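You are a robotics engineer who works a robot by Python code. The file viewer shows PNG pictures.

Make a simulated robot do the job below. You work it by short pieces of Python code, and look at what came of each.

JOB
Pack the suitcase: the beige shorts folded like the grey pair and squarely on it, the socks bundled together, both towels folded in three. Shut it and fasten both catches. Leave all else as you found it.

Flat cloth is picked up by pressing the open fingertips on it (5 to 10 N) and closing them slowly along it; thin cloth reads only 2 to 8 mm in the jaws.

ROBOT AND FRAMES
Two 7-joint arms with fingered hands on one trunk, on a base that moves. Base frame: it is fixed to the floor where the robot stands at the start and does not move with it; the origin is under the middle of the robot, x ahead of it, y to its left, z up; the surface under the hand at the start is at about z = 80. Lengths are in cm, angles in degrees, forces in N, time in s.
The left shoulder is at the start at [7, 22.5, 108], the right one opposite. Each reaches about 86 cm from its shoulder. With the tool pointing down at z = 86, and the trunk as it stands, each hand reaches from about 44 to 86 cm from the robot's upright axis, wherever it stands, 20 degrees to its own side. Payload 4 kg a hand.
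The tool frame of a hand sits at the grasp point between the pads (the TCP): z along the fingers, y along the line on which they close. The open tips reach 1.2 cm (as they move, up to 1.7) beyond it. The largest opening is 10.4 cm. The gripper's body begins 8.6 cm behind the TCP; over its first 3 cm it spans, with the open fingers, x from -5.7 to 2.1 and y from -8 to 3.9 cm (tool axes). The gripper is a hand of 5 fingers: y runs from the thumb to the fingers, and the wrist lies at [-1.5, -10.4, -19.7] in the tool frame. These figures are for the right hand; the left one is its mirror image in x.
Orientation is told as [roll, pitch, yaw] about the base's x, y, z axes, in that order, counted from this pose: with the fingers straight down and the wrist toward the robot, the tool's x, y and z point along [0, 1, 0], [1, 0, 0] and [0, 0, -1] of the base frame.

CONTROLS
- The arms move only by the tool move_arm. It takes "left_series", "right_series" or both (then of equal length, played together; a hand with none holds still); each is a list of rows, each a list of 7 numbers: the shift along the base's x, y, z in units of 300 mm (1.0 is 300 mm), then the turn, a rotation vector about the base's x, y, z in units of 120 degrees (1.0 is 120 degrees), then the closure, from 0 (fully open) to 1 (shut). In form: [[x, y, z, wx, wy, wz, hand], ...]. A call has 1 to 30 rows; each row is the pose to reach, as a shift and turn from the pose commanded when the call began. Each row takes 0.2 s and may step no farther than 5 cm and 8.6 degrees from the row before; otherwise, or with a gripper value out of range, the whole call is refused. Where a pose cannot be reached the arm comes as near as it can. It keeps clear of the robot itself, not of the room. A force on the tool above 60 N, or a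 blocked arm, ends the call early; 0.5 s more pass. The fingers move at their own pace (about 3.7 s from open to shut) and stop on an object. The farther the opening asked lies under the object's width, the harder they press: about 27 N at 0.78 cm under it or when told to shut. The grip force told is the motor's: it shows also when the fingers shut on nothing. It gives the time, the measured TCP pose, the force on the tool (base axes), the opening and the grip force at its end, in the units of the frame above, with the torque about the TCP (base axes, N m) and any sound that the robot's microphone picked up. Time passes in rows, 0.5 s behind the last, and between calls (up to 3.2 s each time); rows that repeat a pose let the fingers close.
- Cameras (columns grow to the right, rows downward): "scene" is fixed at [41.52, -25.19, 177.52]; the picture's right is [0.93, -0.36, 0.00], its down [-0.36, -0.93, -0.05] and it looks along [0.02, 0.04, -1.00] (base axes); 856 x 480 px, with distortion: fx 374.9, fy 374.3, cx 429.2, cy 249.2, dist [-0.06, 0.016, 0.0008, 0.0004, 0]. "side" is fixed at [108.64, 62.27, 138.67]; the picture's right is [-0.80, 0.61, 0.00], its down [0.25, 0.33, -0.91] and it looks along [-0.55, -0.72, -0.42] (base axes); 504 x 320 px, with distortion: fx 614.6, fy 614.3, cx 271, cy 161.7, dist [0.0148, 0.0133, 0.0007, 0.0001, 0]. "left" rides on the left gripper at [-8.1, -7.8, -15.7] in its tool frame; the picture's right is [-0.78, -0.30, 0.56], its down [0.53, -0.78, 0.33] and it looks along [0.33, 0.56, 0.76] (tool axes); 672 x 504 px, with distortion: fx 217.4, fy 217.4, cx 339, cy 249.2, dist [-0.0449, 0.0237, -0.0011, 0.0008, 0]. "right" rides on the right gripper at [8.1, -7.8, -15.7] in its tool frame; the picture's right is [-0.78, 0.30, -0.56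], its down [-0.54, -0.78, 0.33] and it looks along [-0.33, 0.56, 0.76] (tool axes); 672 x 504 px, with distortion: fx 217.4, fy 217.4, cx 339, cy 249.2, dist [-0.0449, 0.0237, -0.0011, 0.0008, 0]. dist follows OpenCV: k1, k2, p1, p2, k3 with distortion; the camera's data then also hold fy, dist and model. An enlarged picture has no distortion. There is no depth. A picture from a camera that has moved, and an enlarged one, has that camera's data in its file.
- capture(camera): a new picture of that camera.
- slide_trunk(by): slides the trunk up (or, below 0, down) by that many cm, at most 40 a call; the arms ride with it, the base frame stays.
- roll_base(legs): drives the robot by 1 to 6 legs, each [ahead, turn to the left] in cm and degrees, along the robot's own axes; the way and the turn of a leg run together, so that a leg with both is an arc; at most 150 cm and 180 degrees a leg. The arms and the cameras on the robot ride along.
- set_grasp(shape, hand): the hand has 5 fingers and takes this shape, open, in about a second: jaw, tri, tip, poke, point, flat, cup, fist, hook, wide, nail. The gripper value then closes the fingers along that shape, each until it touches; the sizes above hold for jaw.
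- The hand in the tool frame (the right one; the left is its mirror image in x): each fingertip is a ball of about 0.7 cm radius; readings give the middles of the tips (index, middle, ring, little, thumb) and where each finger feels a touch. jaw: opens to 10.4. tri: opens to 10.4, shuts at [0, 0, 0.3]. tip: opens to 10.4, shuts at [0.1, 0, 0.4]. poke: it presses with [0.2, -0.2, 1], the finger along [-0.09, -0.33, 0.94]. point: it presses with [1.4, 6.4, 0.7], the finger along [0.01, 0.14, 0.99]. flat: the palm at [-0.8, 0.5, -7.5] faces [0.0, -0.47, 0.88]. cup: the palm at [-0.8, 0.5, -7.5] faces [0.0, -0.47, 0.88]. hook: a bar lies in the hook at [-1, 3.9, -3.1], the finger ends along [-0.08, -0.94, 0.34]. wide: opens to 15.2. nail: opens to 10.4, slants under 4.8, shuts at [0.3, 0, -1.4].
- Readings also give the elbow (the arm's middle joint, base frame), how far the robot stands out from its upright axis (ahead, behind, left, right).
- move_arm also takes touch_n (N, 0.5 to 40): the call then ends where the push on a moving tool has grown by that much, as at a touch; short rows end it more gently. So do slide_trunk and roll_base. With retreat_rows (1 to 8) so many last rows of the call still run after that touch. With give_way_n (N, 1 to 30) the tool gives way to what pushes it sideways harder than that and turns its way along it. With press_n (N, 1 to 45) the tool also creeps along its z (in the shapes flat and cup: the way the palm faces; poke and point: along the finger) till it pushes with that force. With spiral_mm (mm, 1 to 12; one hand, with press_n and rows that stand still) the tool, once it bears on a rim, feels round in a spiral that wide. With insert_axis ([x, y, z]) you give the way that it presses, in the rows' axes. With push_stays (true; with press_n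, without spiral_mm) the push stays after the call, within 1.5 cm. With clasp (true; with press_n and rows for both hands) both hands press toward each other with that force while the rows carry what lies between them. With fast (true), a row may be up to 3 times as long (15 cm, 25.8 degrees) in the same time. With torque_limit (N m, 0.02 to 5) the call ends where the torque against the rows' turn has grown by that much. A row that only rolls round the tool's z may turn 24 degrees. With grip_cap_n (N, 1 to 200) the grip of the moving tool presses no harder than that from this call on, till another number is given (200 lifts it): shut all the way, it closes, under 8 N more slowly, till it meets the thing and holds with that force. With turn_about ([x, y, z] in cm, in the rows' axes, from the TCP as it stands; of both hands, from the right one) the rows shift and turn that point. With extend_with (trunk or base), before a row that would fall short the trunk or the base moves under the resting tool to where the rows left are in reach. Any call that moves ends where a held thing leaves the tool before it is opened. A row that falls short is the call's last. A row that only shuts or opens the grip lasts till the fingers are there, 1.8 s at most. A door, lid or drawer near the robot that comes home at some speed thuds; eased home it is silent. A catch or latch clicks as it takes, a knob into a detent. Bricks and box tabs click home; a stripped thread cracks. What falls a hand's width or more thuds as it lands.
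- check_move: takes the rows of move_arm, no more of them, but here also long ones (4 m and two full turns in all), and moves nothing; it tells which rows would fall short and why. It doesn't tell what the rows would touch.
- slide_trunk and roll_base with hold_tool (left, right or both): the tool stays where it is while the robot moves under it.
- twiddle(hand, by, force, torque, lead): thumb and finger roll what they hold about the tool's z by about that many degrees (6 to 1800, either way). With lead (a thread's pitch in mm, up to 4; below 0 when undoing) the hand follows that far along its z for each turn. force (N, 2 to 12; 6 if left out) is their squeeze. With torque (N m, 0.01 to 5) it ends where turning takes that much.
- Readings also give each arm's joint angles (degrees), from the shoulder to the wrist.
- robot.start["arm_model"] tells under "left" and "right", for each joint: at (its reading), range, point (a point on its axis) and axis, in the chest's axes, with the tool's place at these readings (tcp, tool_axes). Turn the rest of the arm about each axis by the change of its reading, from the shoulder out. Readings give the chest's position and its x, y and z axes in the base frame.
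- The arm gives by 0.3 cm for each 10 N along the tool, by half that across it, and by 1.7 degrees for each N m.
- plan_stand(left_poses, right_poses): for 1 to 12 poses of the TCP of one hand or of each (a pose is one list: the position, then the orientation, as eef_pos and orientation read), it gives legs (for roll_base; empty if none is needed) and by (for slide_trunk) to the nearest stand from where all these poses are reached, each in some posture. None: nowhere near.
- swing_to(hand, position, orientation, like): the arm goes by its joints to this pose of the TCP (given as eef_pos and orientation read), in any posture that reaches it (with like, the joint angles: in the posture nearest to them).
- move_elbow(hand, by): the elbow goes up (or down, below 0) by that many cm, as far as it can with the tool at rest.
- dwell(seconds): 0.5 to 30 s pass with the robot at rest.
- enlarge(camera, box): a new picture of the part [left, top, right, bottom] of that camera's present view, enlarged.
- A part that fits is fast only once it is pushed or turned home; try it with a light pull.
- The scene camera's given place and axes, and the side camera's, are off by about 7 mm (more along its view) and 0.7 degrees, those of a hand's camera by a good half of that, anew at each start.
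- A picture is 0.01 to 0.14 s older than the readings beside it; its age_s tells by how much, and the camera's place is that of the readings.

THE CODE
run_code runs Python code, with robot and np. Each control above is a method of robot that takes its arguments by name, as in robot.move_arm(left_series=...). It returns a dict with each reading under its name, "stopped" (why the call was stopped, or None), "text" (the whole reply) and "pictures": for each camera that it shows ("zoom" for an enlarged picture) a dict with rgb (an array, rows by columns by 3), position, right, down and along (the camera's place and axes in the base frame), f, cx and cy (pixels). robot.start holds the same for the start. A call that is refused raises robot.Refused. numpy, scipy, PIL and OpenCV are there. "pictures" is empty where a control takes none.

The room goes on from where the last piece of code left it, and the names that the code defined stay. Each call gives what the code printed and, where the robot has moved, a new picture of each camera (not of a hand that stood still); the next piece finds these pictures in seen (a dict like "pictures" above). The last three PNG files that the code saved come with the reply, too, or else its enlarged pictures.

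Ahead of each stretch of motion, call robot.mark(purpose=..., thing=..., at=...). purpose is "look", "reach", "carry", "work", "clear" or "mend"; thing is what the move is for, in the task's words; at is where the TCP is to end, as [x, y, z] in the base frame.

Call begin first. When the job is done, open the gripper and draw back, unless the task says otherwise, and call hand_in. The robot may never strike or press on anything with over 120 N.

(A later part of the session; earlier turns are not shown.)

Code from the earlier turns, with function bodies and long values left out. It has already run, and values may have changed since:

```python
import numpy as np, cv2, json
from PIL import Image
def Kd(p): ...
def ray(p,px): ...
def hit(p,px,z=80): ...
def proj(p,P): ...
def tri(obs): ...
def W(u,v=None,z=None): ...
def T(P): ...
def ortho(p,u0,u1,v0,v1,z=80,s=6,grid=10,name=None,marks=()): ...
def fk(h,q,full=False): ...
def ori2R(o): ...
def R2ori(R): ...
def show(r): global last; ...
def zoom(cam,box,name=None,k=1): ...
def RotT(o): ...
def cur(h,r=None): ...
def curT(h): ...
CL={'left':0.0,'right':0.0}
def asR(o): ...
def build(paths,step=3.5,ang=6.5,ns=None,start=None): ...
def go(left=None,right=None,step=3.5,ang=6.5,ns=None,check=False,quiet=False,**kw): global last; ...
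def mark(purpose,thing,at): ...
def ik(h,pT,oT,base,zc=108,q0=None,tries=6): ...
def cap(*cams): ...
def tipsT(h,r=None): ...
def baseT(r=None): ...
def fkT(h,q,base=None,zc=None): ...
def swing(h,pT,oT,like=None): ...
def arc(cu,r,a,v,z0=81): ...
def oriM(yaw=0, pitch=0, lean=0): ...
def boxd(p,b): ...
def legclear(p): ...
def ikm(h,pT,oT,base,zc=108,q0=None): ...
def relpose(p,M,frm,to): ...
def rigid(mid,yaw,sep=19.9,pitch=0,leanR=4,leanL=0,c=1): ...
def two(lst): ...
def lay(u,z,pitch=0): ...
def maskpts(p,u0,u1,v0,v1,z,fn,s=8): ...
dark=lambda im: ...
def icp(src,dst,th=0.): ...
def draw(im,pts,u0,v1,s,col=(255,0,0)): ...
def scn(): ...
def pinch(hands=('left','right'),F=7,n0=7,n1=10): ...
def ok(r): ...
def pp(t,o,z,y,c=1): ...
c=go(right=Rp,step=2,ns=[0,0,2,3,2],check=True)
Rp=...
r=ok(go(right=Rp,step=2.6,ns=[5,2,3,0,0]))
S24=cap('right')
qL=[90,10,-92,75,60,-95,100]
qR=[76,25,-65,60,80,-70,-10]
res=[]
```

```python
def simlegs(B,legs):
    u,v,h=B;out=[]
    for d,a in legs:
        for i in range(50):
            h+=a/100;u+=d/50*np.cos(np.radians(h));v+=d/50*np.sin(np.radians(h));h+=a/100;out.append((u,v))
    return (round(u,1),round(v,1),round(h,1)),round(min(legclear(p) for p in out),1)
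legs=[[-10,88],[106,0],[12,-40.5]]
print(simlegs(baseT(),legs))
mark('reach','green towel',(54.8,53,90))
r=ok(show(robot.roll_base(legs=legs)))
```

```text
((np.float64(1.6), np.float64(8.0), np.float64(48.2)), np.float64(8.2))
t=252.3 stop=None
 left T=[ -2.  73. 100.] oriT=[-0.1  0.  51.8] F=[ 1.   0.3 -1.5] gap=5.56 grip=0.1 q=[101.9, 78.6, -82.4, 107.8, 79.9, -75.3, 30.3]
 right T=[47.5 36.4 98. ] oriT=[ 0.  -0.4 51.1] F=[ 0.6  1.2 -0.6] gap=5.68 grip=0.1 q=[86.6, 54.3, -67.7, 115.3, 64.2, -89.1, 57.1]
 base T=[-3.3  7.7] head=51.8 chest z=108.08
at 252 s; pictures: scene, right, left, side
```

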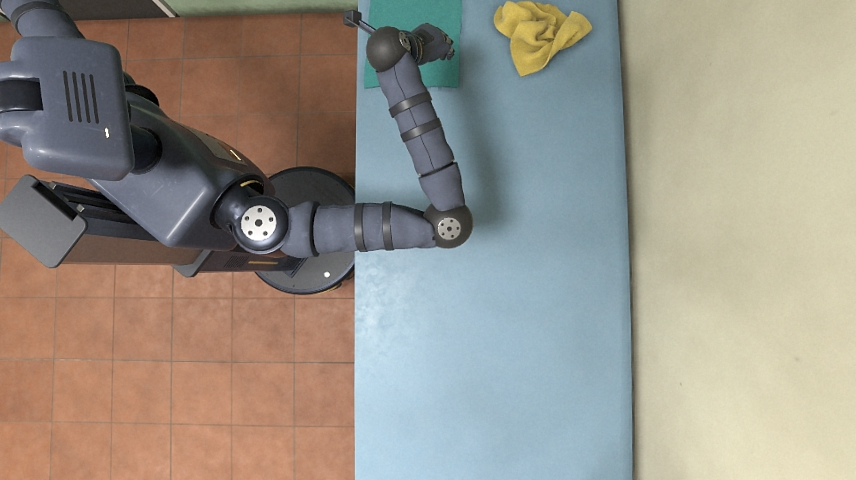

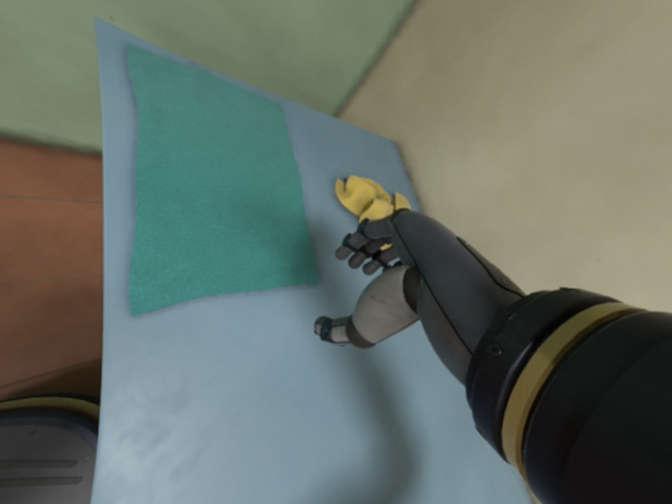

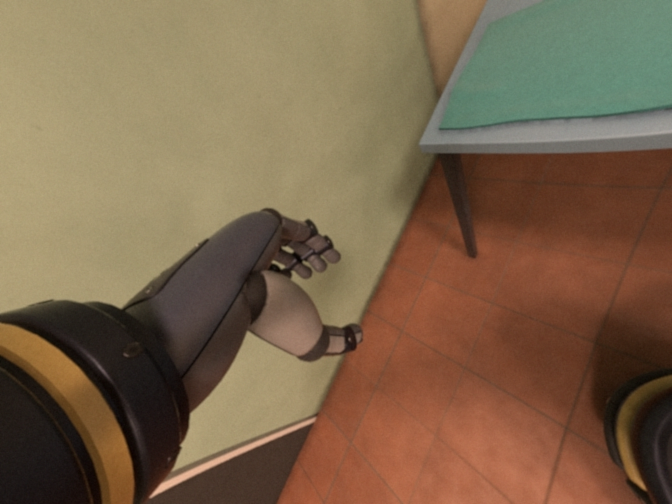

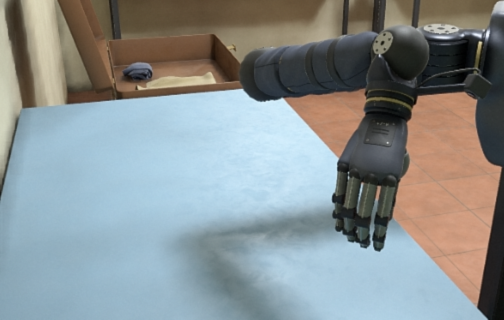

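```python
S25=cap('left','right')
ortho(S25['right'],25,70,32,90,z=80.4,s=12,grid=5,name='a.png')
print('wall',T(hit(S25['left'],[(425,180),(322,412)],0)).round(0))
print(T(hit(S25['right'],[(131,316),(319,282),(281,101),(127,43)],80.4)).round(1))
B=baseT()
for z in (81.5,109):
    print(ikm('left',(34.9,53.8,z),oriM(87.7),B,108,qL),ikm('right',(54.8,53,z),oriM(87.7,0,4),B,108,qR))
```

```text
wall [[ 71. 121.   0.]
 [-76. 120.   0.]]
[[31.9 39.8 80.4]
 [56.7 39.6 80.4]
 [58.3 82.2 80.4]
 [33.2 81.8 80.4]]
(24.7, array([  91.,    2., -104.,   77.,   60.,  -90.,  113.]), array([  4.,  53., 108.])) (51.3, array([ 71.,  28., -63.,  56.,  79., -60., -14.]), array([47., 13., 99.]))
(20.9, array([ 127.,   -2., -109.,   65.,   94.,  -94.,   95.]), array([  2.,  46., 127.])) (31.1, array([100.,  21., -60.,  40.,  84., -84., -14.]), array([ 46.,  17., 114.]))
at 252 s; pictures: a.png
```

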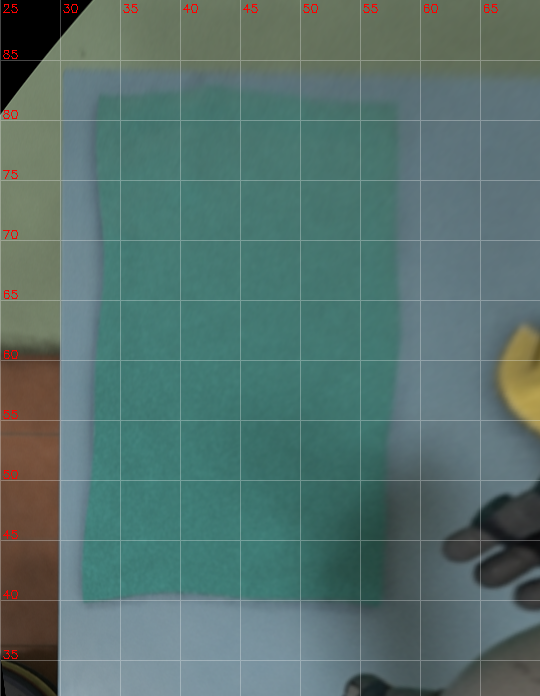

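```python
mark('reach','green towel',(55,53.9,81.5))
CL['left']=0.45;CL['right']=0.45
a1,b1=rigid((45,54.1,88),88.5,c=0.48);a2,b2=rigid((45,54.1,82.5),88.5,c=0.48)
Lp=[((20,62,95),oriM(72),0.48),a1,a2];Rp=[((52,47,93),oriM(72,0,2),0.48),b1,b2]
c=go(left=Lp,right=Rp,step=3.2,ns=[0,0,4],check=True)
assert 'every row' in c['text']
r=ok(go(left=Lp,right=Rp,step=3.2,ns=[0,0,4]))
S26=cap('left','right');mk=np.vstack([tipsT('right'),tipsT('left')])
a=ortho(S26['right'],28,62,42,70,z=80.4,s=16,grid=5,marks=mk);b=ortho(S26['left'],28,62,42,70,z=80.4,s=16,grid=5,marks=mk)
Image.fromarray(np.hstack([a,b])).save('a.png')
```

```text
18 rows: every row is in reach
left fingertips at the last pose, as now bent (base frame): [[53.7, 41.8, 82.1], [52.1, 42.5, 82.1], [50.6, 43.1, 82.5], [49.3, 43.8, 83.7], [50.4, 35.3, 82.2]]
right fingertips at the last pose, as now bent (base frame): [[70.9, 34.9, 82.2], [72.5, 34.2, 82.1], [74.0, 33.6, 82.4], [75.7, 33.2, 83.4], [68.8, 28.0, 82.2]]
t=256.4 stop=None
 left T=[35.  54.3 82.5] oriT=[ 0.1  0.  88.4] F=[ 0.4 -0.3  0.7] gap=5.4 grip=0.0 q=[86.7, 3.6, -95.9, 75.8, 53.5, -96.0, 109.4]
 right T=[54.9 53.9 82.5] oriT=[ 3.9 -0.1 88.6] F=[ 0.9 -0.4  0.6] gap=5.44 grip=0.0 q=[74.6, 26.9, -67.4, 53.0, 83.3, -58.8, -16.3]
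 base T=[-3.3  7.7] head=51.8 chest z=108.04
 >> left joints allow a turn about the tool's z of: [160.0, -60.0] | right joints allow a turn about the tool's z of: [110.0, -30.0] | stops so far: 2
at 256 s; pictures: scene, right, left, side, a.png
```

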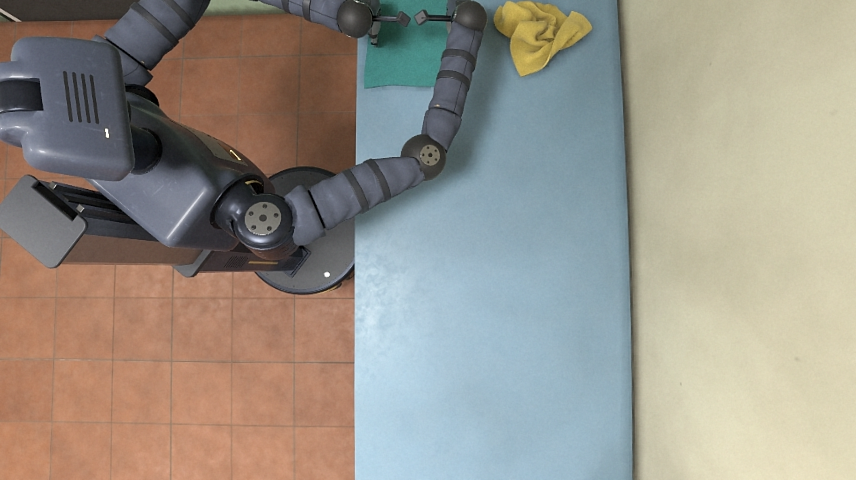

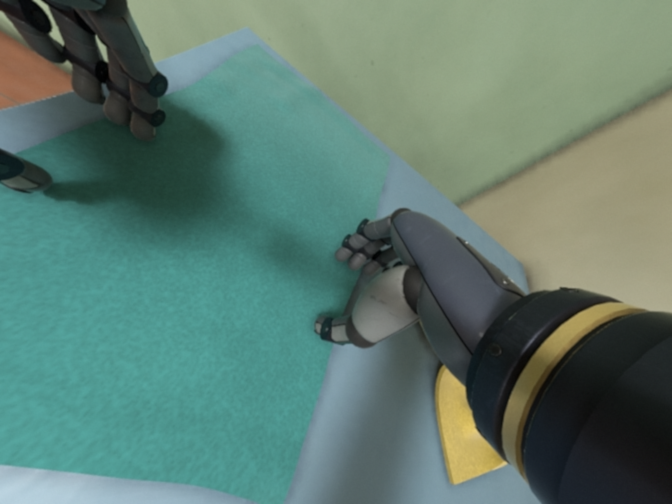

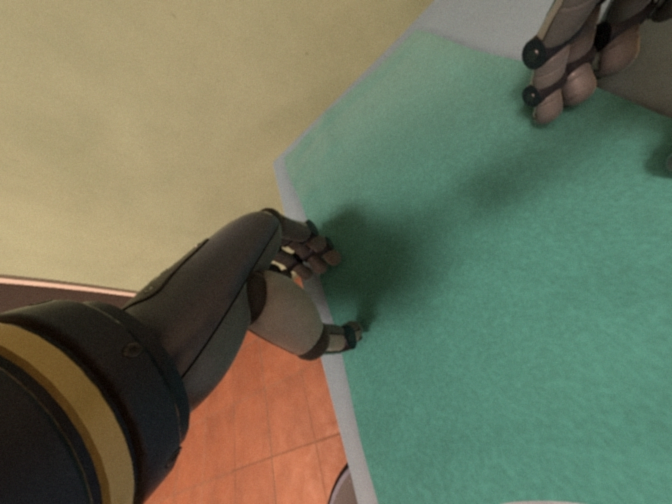

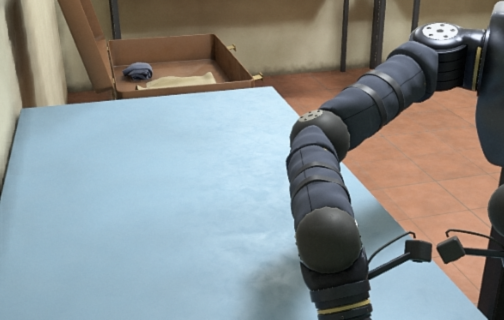

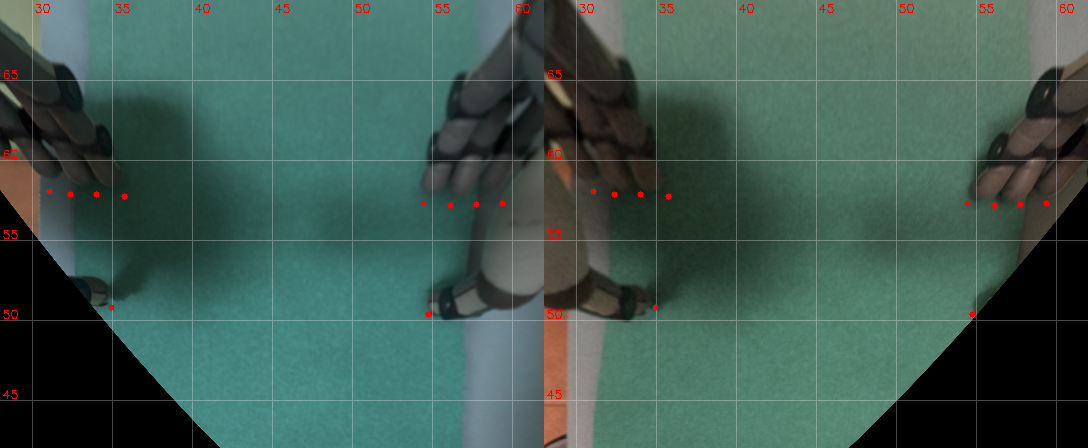

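```python
seq=[(None,None,None),(None,None,1.0),(None,None,1.0)]
r=ok(go(left=seq,right=seq,ns=[7,12,2],press_n=7,grip_cap_n=18))
mark('work','green towel',(47,-2,83))
r=ok(go(**two([rigid((45,54.3,90),88.5)]),step=1.5))
```

```text
t=262.7 stop=None
 left T=[35.  54.4 81.4] oriT=[-0.1 -0.4 88.4] F=[1.1 0.4 7.9] gap=1.44 grip=18.2 q=[85.4, 3.5, -96.4, 75.4, 52.1, -95.2, 109.9]
 right T=[54.7 54.  81.4] oriT=[ 3.8 -0.6 88.6] F=[0.6 2.5 7.6] gap=1.28 grip=17.4 q=[73.2, 26.6, -67.1, 52.8, 82.8, -57.3, -16.8]
 base T=[-3.3  7.7] head=51.8 chest z=108.05
 >> left joints allow a turn about the tool's z of: [160.0, -50.0] | right joints allow a turn about the tool's z of: [110.0, -30.0] | stops so far: 2
t=264.4 stop=None
 left T=[35.  54.5 89.6] oriT=[ 0.2  0.5 88.4] F=[ 0.9 -0.9 -0.6] gap=1.2 grip=18.3 q=[92.7, 4.3, -91.5, 76.6, 58.1, -100.7, 105.7]
 right T=[55.  53.9 89.6] oriT=[ 3.9  0.4 88.6] F=[ 0.1 -0.2  0.4] gap=1.16 grip=17.7 q=[80.9, 26.8, -66.1, 53.4, 83.7, -65.9, -13.9]
 base T=[-3.3  7.7] head=51.8 chest z=108.11
 >> left joints allow a turn about the tool's z of: [160.0, -60.0] | right joints allow a turn about the tool's z of: [110.0, -30.0] | stops so far: 2
at 264 s; pictures: scene, right, left, side
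```

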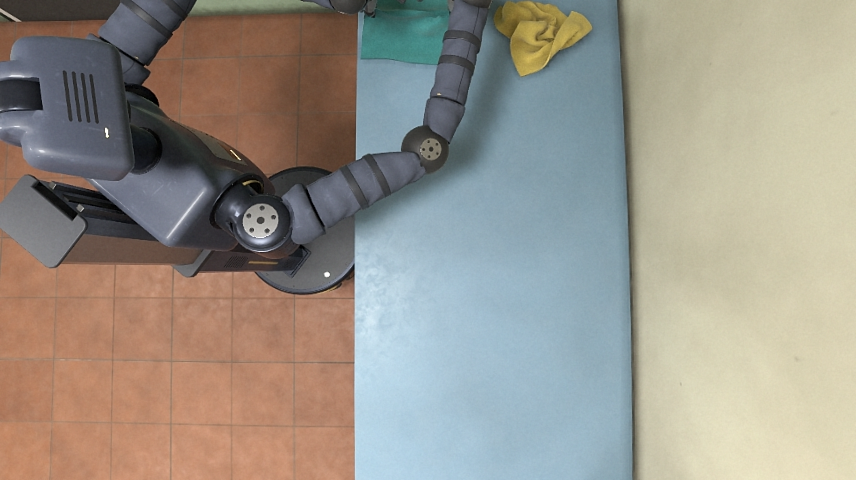

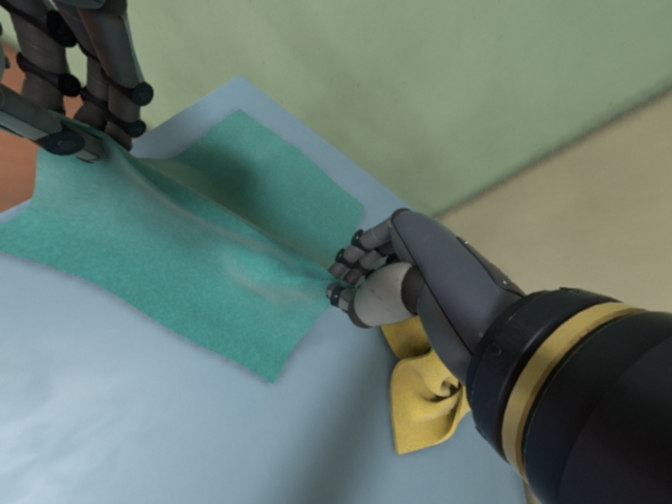

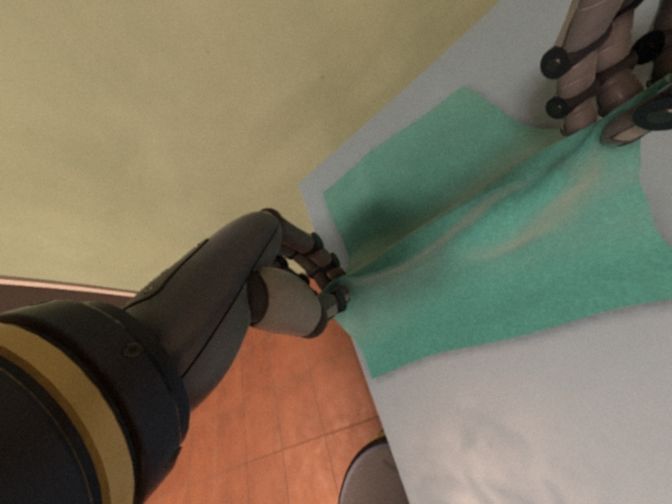

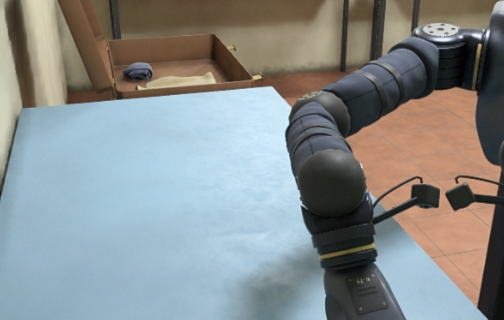

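```python
B=baseT();m1=np.array([B[0]+65*np.cos(np.radians(B[2])),B[1]+65*np.sin(np.radians(B[2]))]);m0=np.array([45,54.3])
way=[rigid((45,54.3,104),88.5)]+[rigid((*(m0+(m1-m0)*t),104+7.5*min(1,t*2.2)),88.5+(B[2]-88.5)*t) for t in (0.2,0.4,0.6,0.8,1.0)]
c=go(**two(way),step=2.2,ang=5,check=True)
assert 'every row' in c['text']
r=ok(go(**two(way),step=2.2,ang=5))
r=ok(show(robot.roll_base(legs=[[6,-B[2]]])))
zs=zoom('side',[40,20,360,320],'c.png',1.8)
```

```text
17 rows: every row is in reach
left fingertips at the last pose, as now bent (base frame): [[51.3, 50.9, 111.1], [50.6, 52.4, 111.2], [49.3, 53.5, 111.4], [48.5, 54.9, 112.7], [49.8, 50.2, 111.5]]
right fingertips at the last pose, as now bent (base frame): [[61.1, 34.9, 111.1], [61.9, 33.4, 111.1], [62.5, 31.8, 111.1], [63.4, 30.5, 112.3], [59.7, 33.5, 111.4]]
t=269.1 stop=None
 left T=[ 29.2  64.9 111.4] oriT=[-0.1 -0.2 52. ] F=[-0.5 -1.9  0.6] gap=1.12 grip=18.3 q=[110.7, 23.1, -81.1, 72.8, 74.7, -87.7, 49.1]
 right T=[ 44.6  52.6 111.5] oriT=[ 4.3 -0.1 51.9] F=[ 2.3 -0.3 -0.2] gap=1.16 grip=18.2 q=[105.2, 23.6, -72.0, 73.9, 70.7, -89.9, 49.1]
 base T=[-3.3  7.7] head=51.8 chest z=108.12
 >> left joints allow a turn about the tool's z of: [90.0, -80.0] | right joints allow a turn about the tool's z of: [80.0, -90.0] | stops so far: 2
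t=272.5 stop=None
 left T=[ 67.4  19.1 111.5] oriT=[-0.1 -0.2 -0.8] F=[-1.9 -1.8 -0.5] gap=1.08 grip=17.7 q=[110.6, 23.1, -81.0, 72.8, 74.7, -87.8, 49.1]
 right T=[ 66.8  -0.8 111.5] oriT=[ 4.4  0.3 -1.3] F=[-0.6  0.6 -1.2] gap=1.04 grip=17.8 q=[105.2, 23.5, -71.9, 73.6, 70.8, -90.3, 49.3]
 base T=[ 1.9 10.5] head=-1.0 chest z=108.12
at 273 s; pictures: scene, right, left, side, c.png
```

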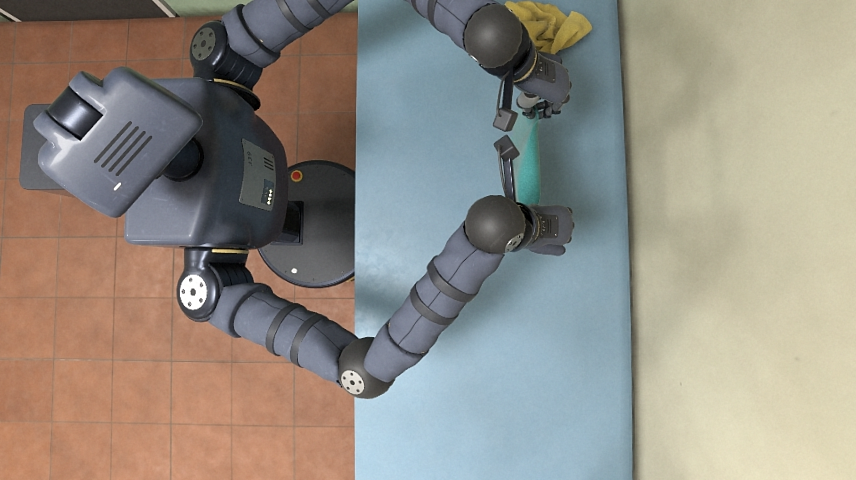

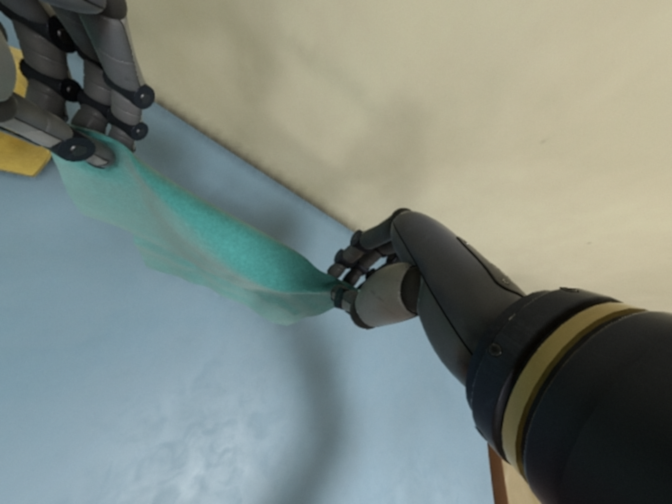

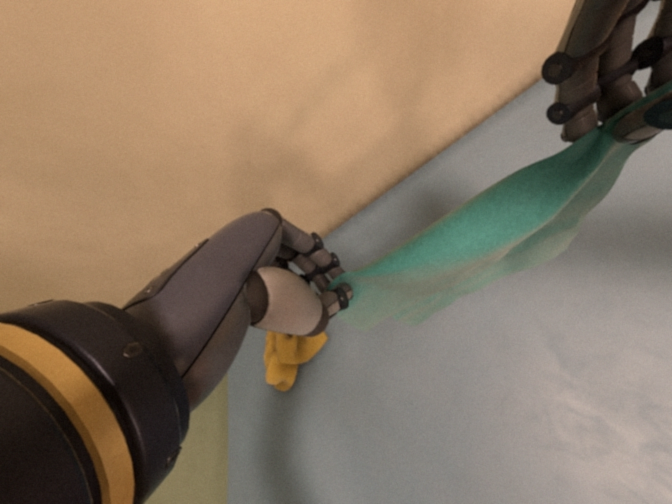

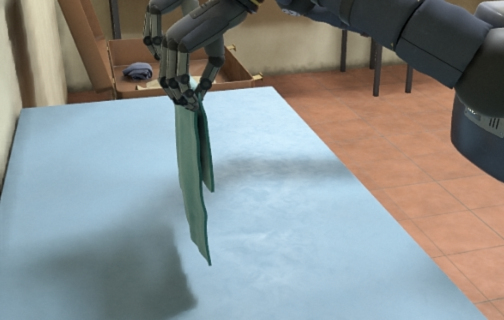

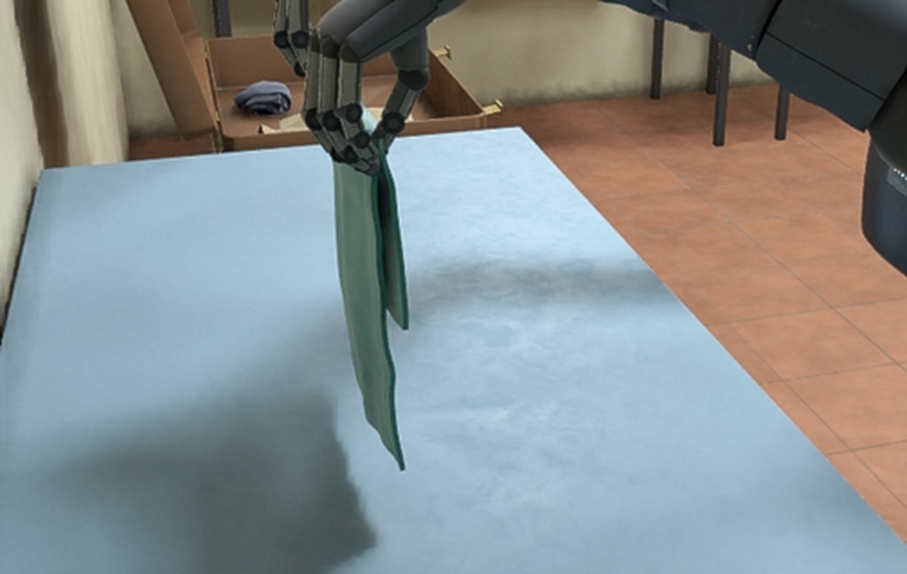

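```python
def layT(u,z,pitch=0,v=9.2,yaw=0,c=1): return rigid((u,v,z),yaw,pitch=pitch,c=c)
way=[layT(76,109,-5),layT(74.5,106,-5),layT(62,94.8,-5),layT(53,87,-12),layT(49.3,84,-20),layT(48,82.7,-25)]
c=go(**two(way),step=2.0,check=True)
assert 'every row' in c['text']
r=ok(go(**two(way),step=2.0))
s=scn();ortho(s,35,85,-12,30,z=80.8,s=14,grid=5,name='a.png')
zs=zoom('side',[100,130,360,320],'c.png',1.8)
```

```text
26 rows: every row is in reach
left fingertips at the last pose, as now bent (base frame): [[52.7, 0.3, 82.9], [53.1, 1.8, 83.0], [53.3, 3.5, 83.0], [53.5, 5.1, 84.2], [51.2, 0.8, 82.6]]
right fingertips at the last pose, as now bent (base frame): [[46.2, -17.3, 82.9], [45.7, -19.0, 82.9], [44.8, -20.5, 82.9], [43.8, -21.8, 84.0], [44.2, -17.6, 82.5]]
t=279.8 stop=None
 left T=[48.  19.1 82.7] oriT=[ -0.  -25.2   0.2] F=[-0.8 -2.4  0.6] gap=1.04 grip=17.7 q=[79.5, 36.6, -109.4, 138.2, 5.7, -99.6, 107.0]
 right T=[48.  -0.8 82.7] oriT=[  3.9 -25.1   0.1] F=[0.3 0.4 0.7] gap=1.12 grip=18.4 q=[66.9, 44.8, -96.6, 139.0, -0.2, -89.8, 96.5]
 base T=[ 1.9 10.5] head=-1.0 chest z=108.12
 >> left joints allow a turn about the tool's z of: [90.0, -20.0] | right joints allow a turn about the tool's z of: [30.0, -90.0] | stops so far: 2
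at 280 s; pictures: scene, right, left, side, a.png, c.png
```

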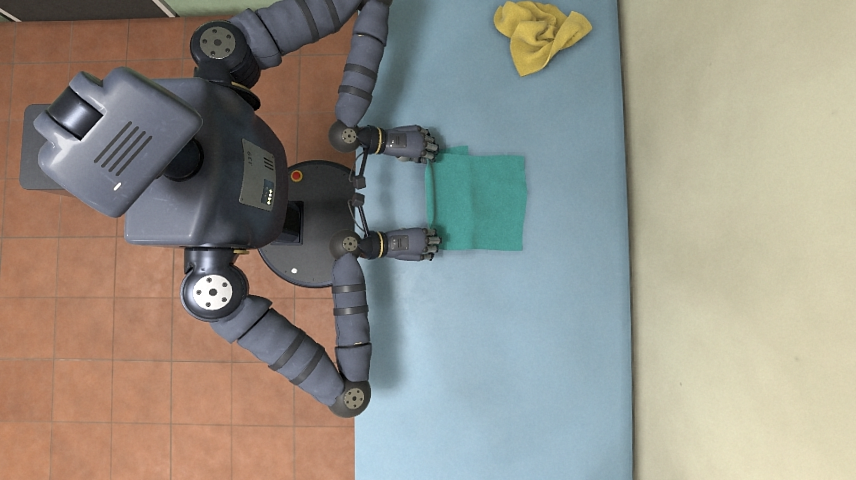

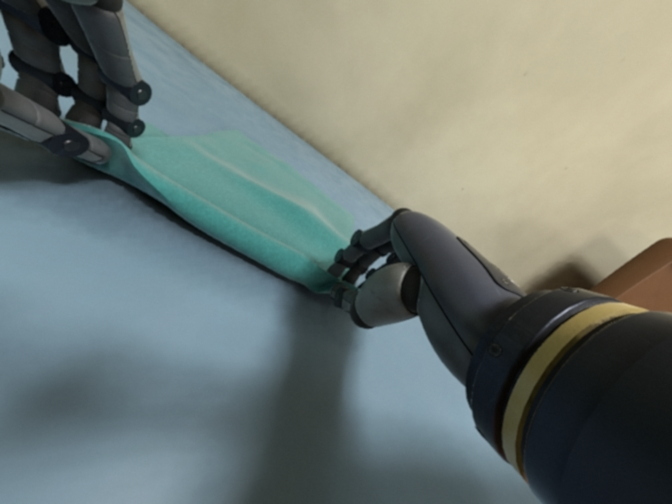

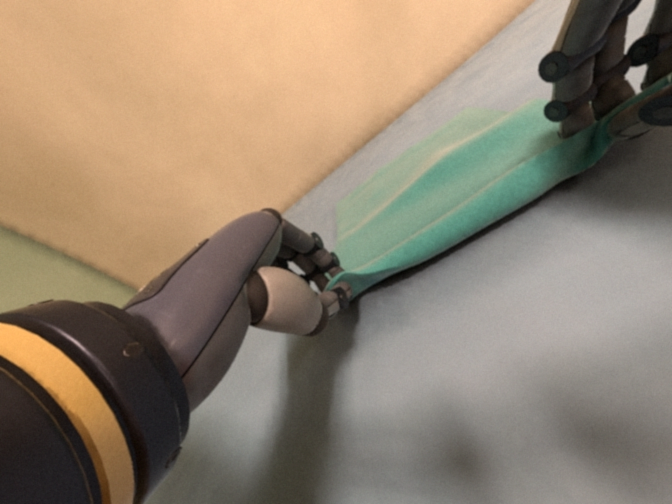

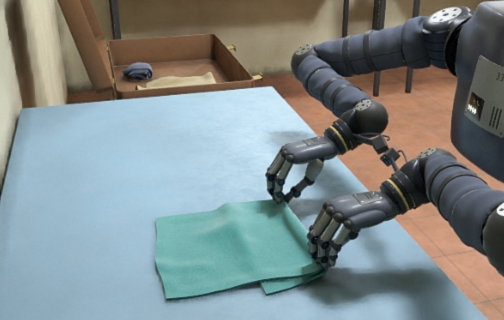

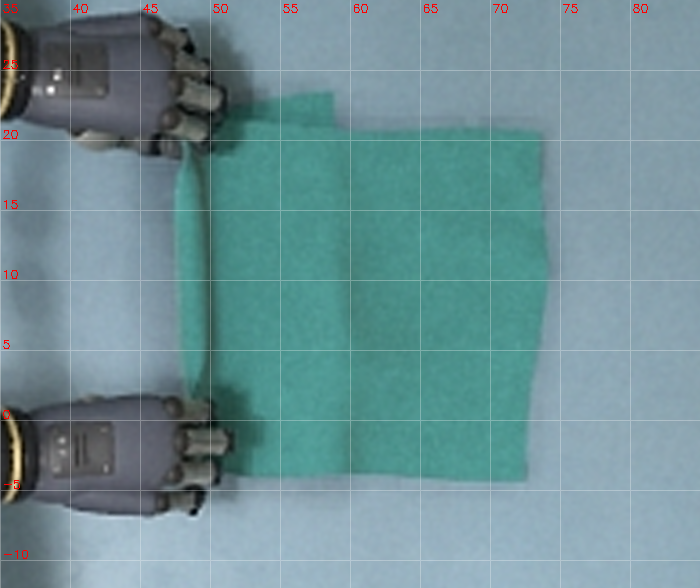

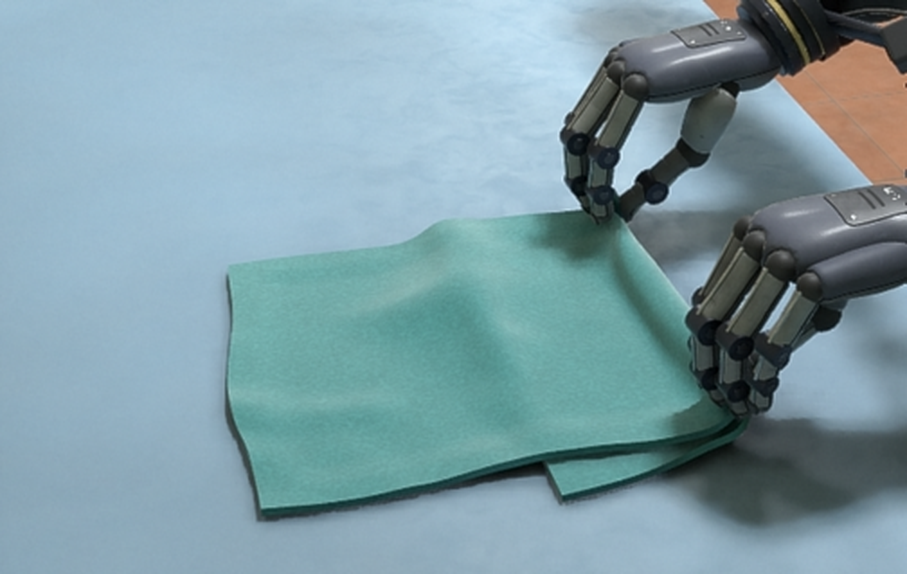

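```python
way=[layT(47.6,82.8,-25,c=0.7),layT(47.6,82.8,-25,c=0.7),layT(46.3,85.5,-18,c=0.6),layT(52,88,-8,c=0.4),layT(59.5,88,0,c=0.25)]
r=ok(go(**two(way),step=2.0,ns=[4,2,3,3,4]))
s=scn();a=ortho(s,38,80,-10,28,z=80.8,s=12,grid=5)
S27=cap('left','right');mk=np.vstack([tipsT('right'),tipsT('left')])
b=ortho(S27['right'],38,80,-10,28,z=80.8,s=12,grid=5,marks=mk);c=ortho(S27['left'],38,80,-10,28,z=80.8,s=12,grid=5,marks=mk)
Image.fromarray(np.hstack([a,b,c])).save('a.png')
zs=zoom('side',[130,170,360,320],'c.png',1.8)
```

```text
t=283.7 stop=None
 left T=[59.5 19.1 88. ] oriT=[-0.1  0.1 -0.3] F=[-0.5 -1.6  0.5] gap=7.92 grip=0.1 q=[90.1, 35.7, -90.9, 107.2, 54.2, -78.7, 76.2]
 right T=[59.6 -0.7 88. ] oriT=[4.  0.3 0.1] F=[ 0.5 -0.  -1.7] gap=7.68 grip=0.1 q=[82.1, 37.4, -81.1, 106.7, 52.3, -78.4, 70.5]
 base T=[ 1.9 10.5] head=-1.0 chest z=108.17
 >> left joints allow a turn about the tool's z of: [210.0, -130.0] | right joints allow a turn about the tool's z of: [130.0, -200.0] | stops so far: 2
at 284 s; pictures: scene, right, left, side, a.png, c.png
```

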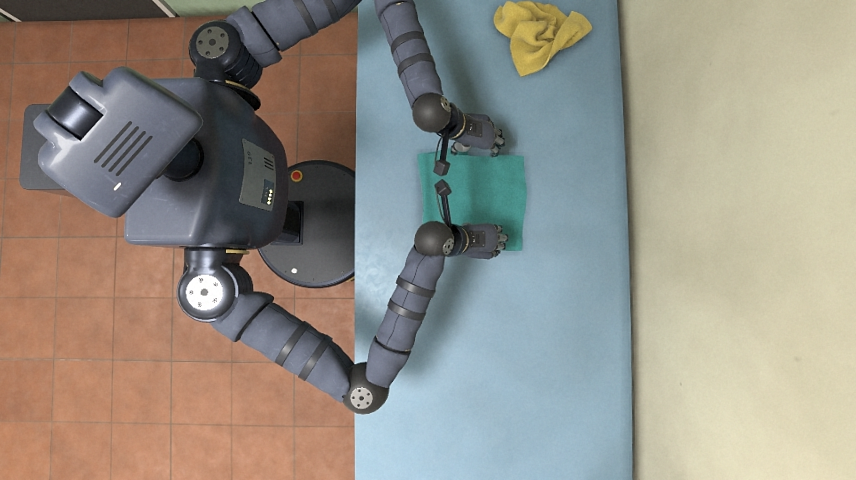

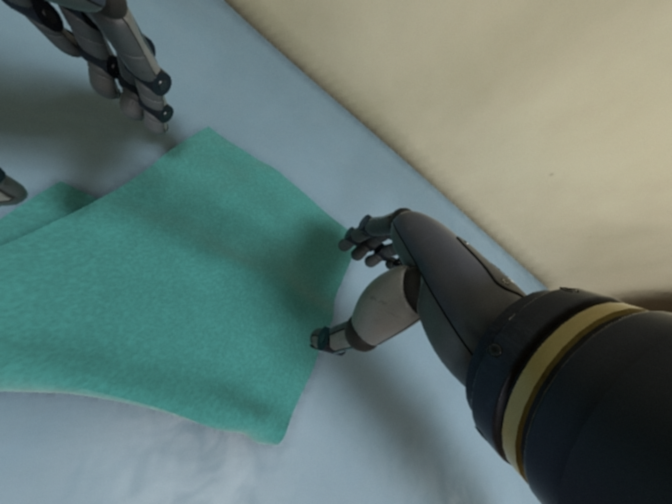

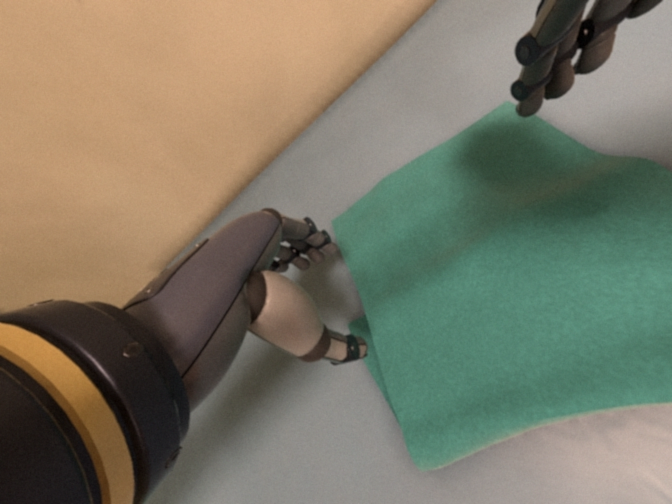

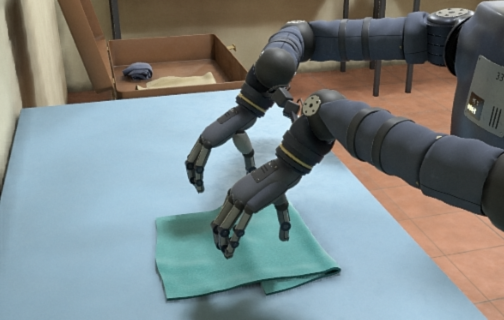

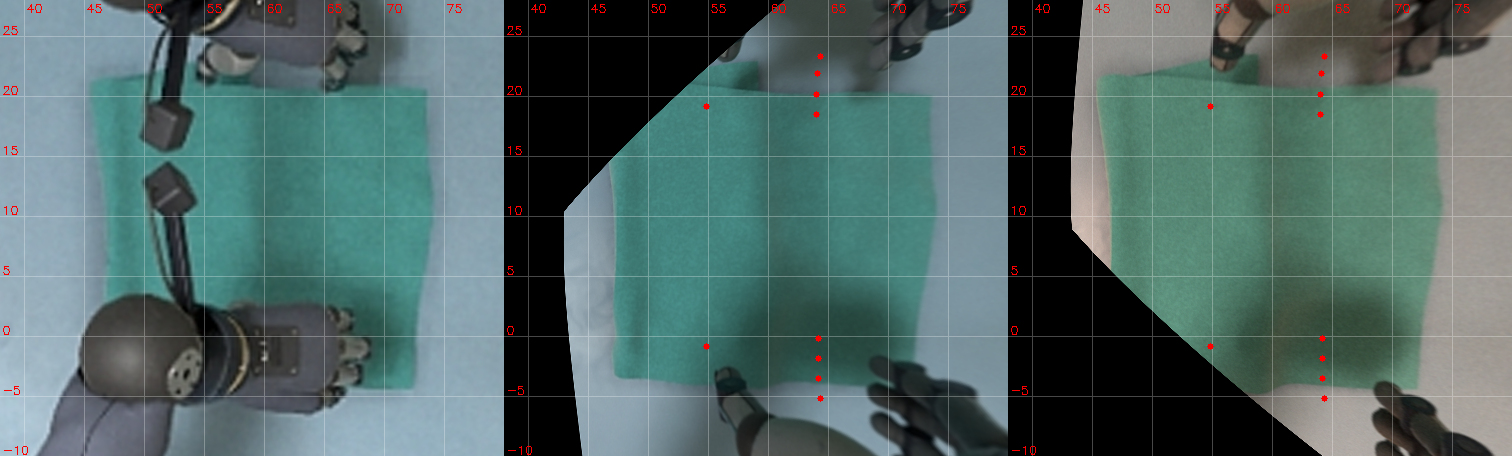

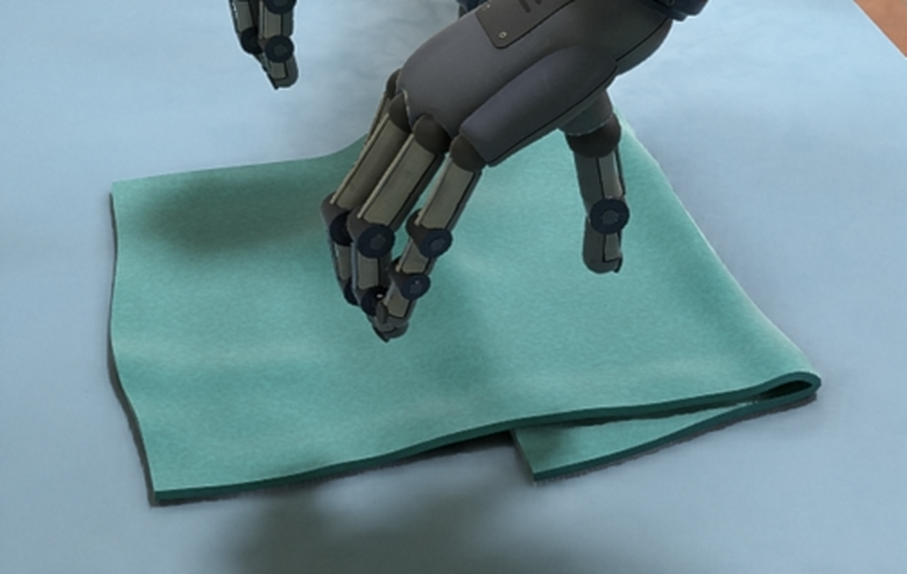

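```python
mark('reach','green towel',(59.3,-1.6,81.8))
def rg(u,z,pitch=0,v=8.35,yaw=0,c=1): return rigid((u,v,z),yaw,pitch=pitch,c=c,leanL=-2,leanR=2.3)
r=ok(go(**two([rg(59.3,85.5,2.5,c=0.25,yaw=-0.5),rg(59.3,83,2.5,c=0.25,yaw=-0.5)]),step=1.5))
seq=[(None,None,None),(None,None,1.0),(None,None,1.0)]
r=ok(go(left=seq,right=seq,ns=[8,16,2],press_n=8,grip_cap_n=20))
s=scn();ortho(s,38,80,-10,28,z=80.8,s=12,grid=5,name='a.png')
zs=zoom('side',[130,170,360,320],'c.png',1.8)
```

```text
t=285.0 stop=None
 left T=[59.4 18.3 83. ] oriT=[-1.8  2.7 -0.3] F=[ 0.7 -1.   0.3] gap=7.92 grip=0.0 q=[86.0, 34.6, -93.6, 104.6, 52.2, -74.0, 78.0]
 right T=[59.2 -1.6 83. ] oriT=[ 2.6  2.4 -0.6] F=[-0.  -0.2 -0.2] gap=7.68 grip=0.1 q=[77.8, 37.4, -83.3, 105.4, 49.0, -76.6, 70.9]
 base T=[ 1.9 10.5] head=-1.0 chest z=108.0
 >> left joints allow a turn about the tool's z of: [200.0, -130.0] | right joints allow a turn about the tool's z of: [130.0, -200.0] | stops so far: 2
t=292.7 stop=None
 left T=[59.2 18.2 81.4] oriT=[-2.   2.2 -0.4] F=[-0.6 -1.4  8.3] gap=1.76 grip=20.4 q=[84.0, 34.4, -94.2, 104.3, 49.6, -72.8, 78.9]
 right T=[59.  -1.4 81.4] oriT=[ 2.7  1.9 -0.5] F=[ 0.5 -0.5  7.4] gap=1.44 grip=19.9 q=[75.8, 37.2, -83.9, 105.1, 46.4, -75.2, 71.8]
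 base T=[ 1.9 10.5] head=-1.0 chest z=108.0
 >> left joints allow a turn about the tool's z of: [200.0, -130.0] | right joints allow a turn about the tool's z of: [130.0, -200.0] | stops so far: 2
at 293 s; pictures: scene, right, left, side, a.png, c.png
```

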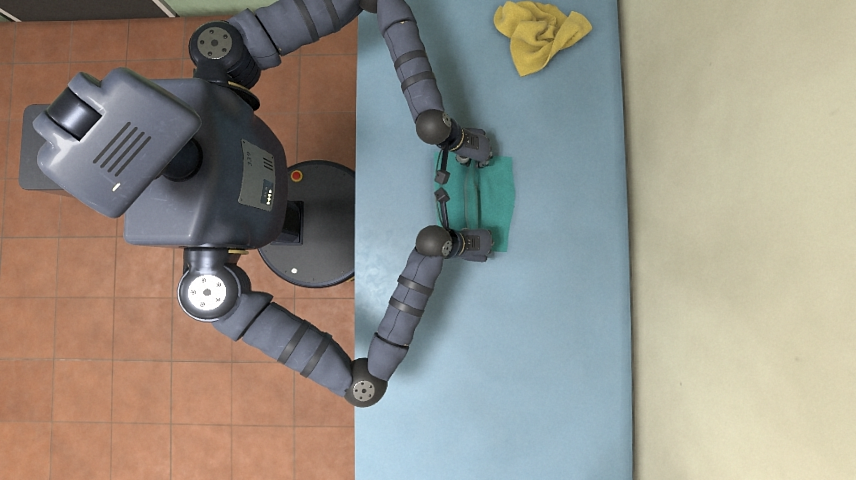

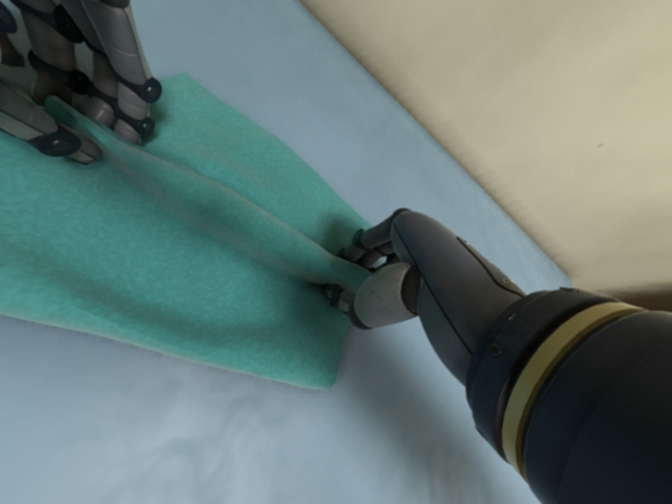

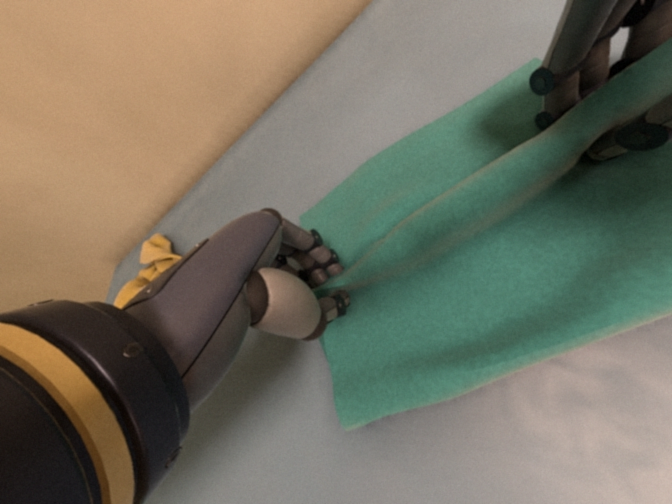

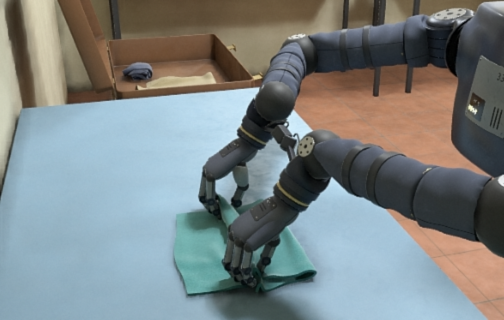

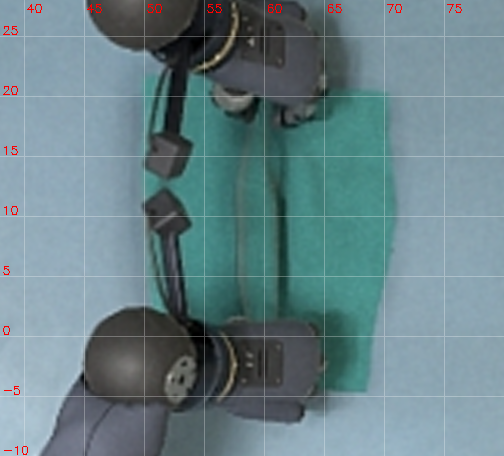

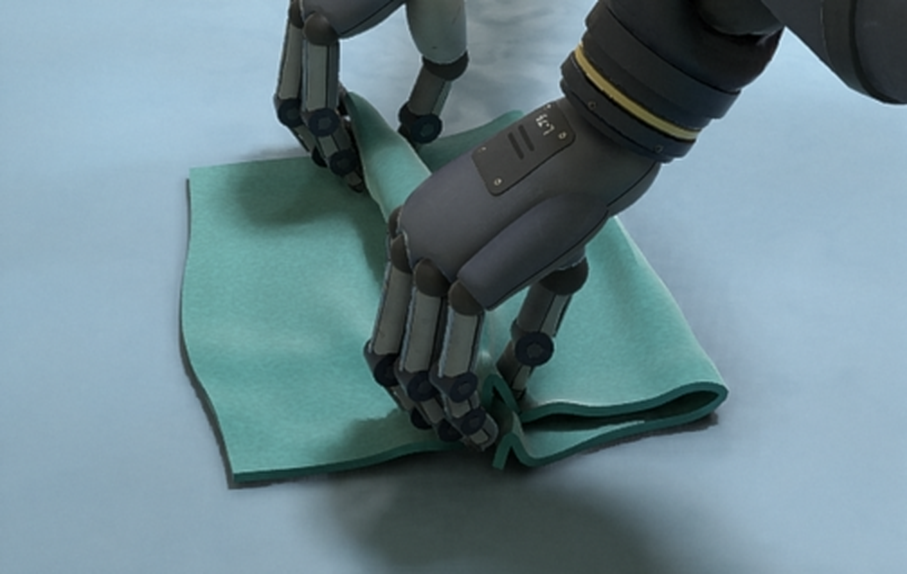

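```python
mark('carry','green towel',(43,-134,73))
r=ok(go(**two([rg(59.2,91,1),rg(58,100,0)]),step=1.8))
zs=zoom('side',[140,80,340,280],'c.png',1.8)
za=zoom('right',[60,100,400,400],'a.png',1.3)
```

```text
t=295.6 stop=None
 left T=[58.  18.4 99.5] oriT=[-2.   0.5  0.3] F=[-0.9 -1.2 -0.4] gap=1.4 grip=19.6 q=[100.8, 35.0, -83.4, 106.6, 67.8, -87.2, 73.1]
 right T=[58.  -1.6 99.4] oriT=[2.2 0.2 0.1] F=[ 0.5 -0.2 -1.1] gap=1.36 grip=19.7 q=[92.4, 36.7, -73.1, 107.0, 63.8, -90.8, 65.9]
 base T=[ 1.9 10.5] head=-1.0 chest z=108.14
 >> left joints allow a turn about the tool's z of: [160.0, -140.0] | right joints allow a turn about the tool's z of: [140.0, -160.0] | stops so far: 2
at 296 s; pictures: scene, right, left, side, c.png, a.png
```

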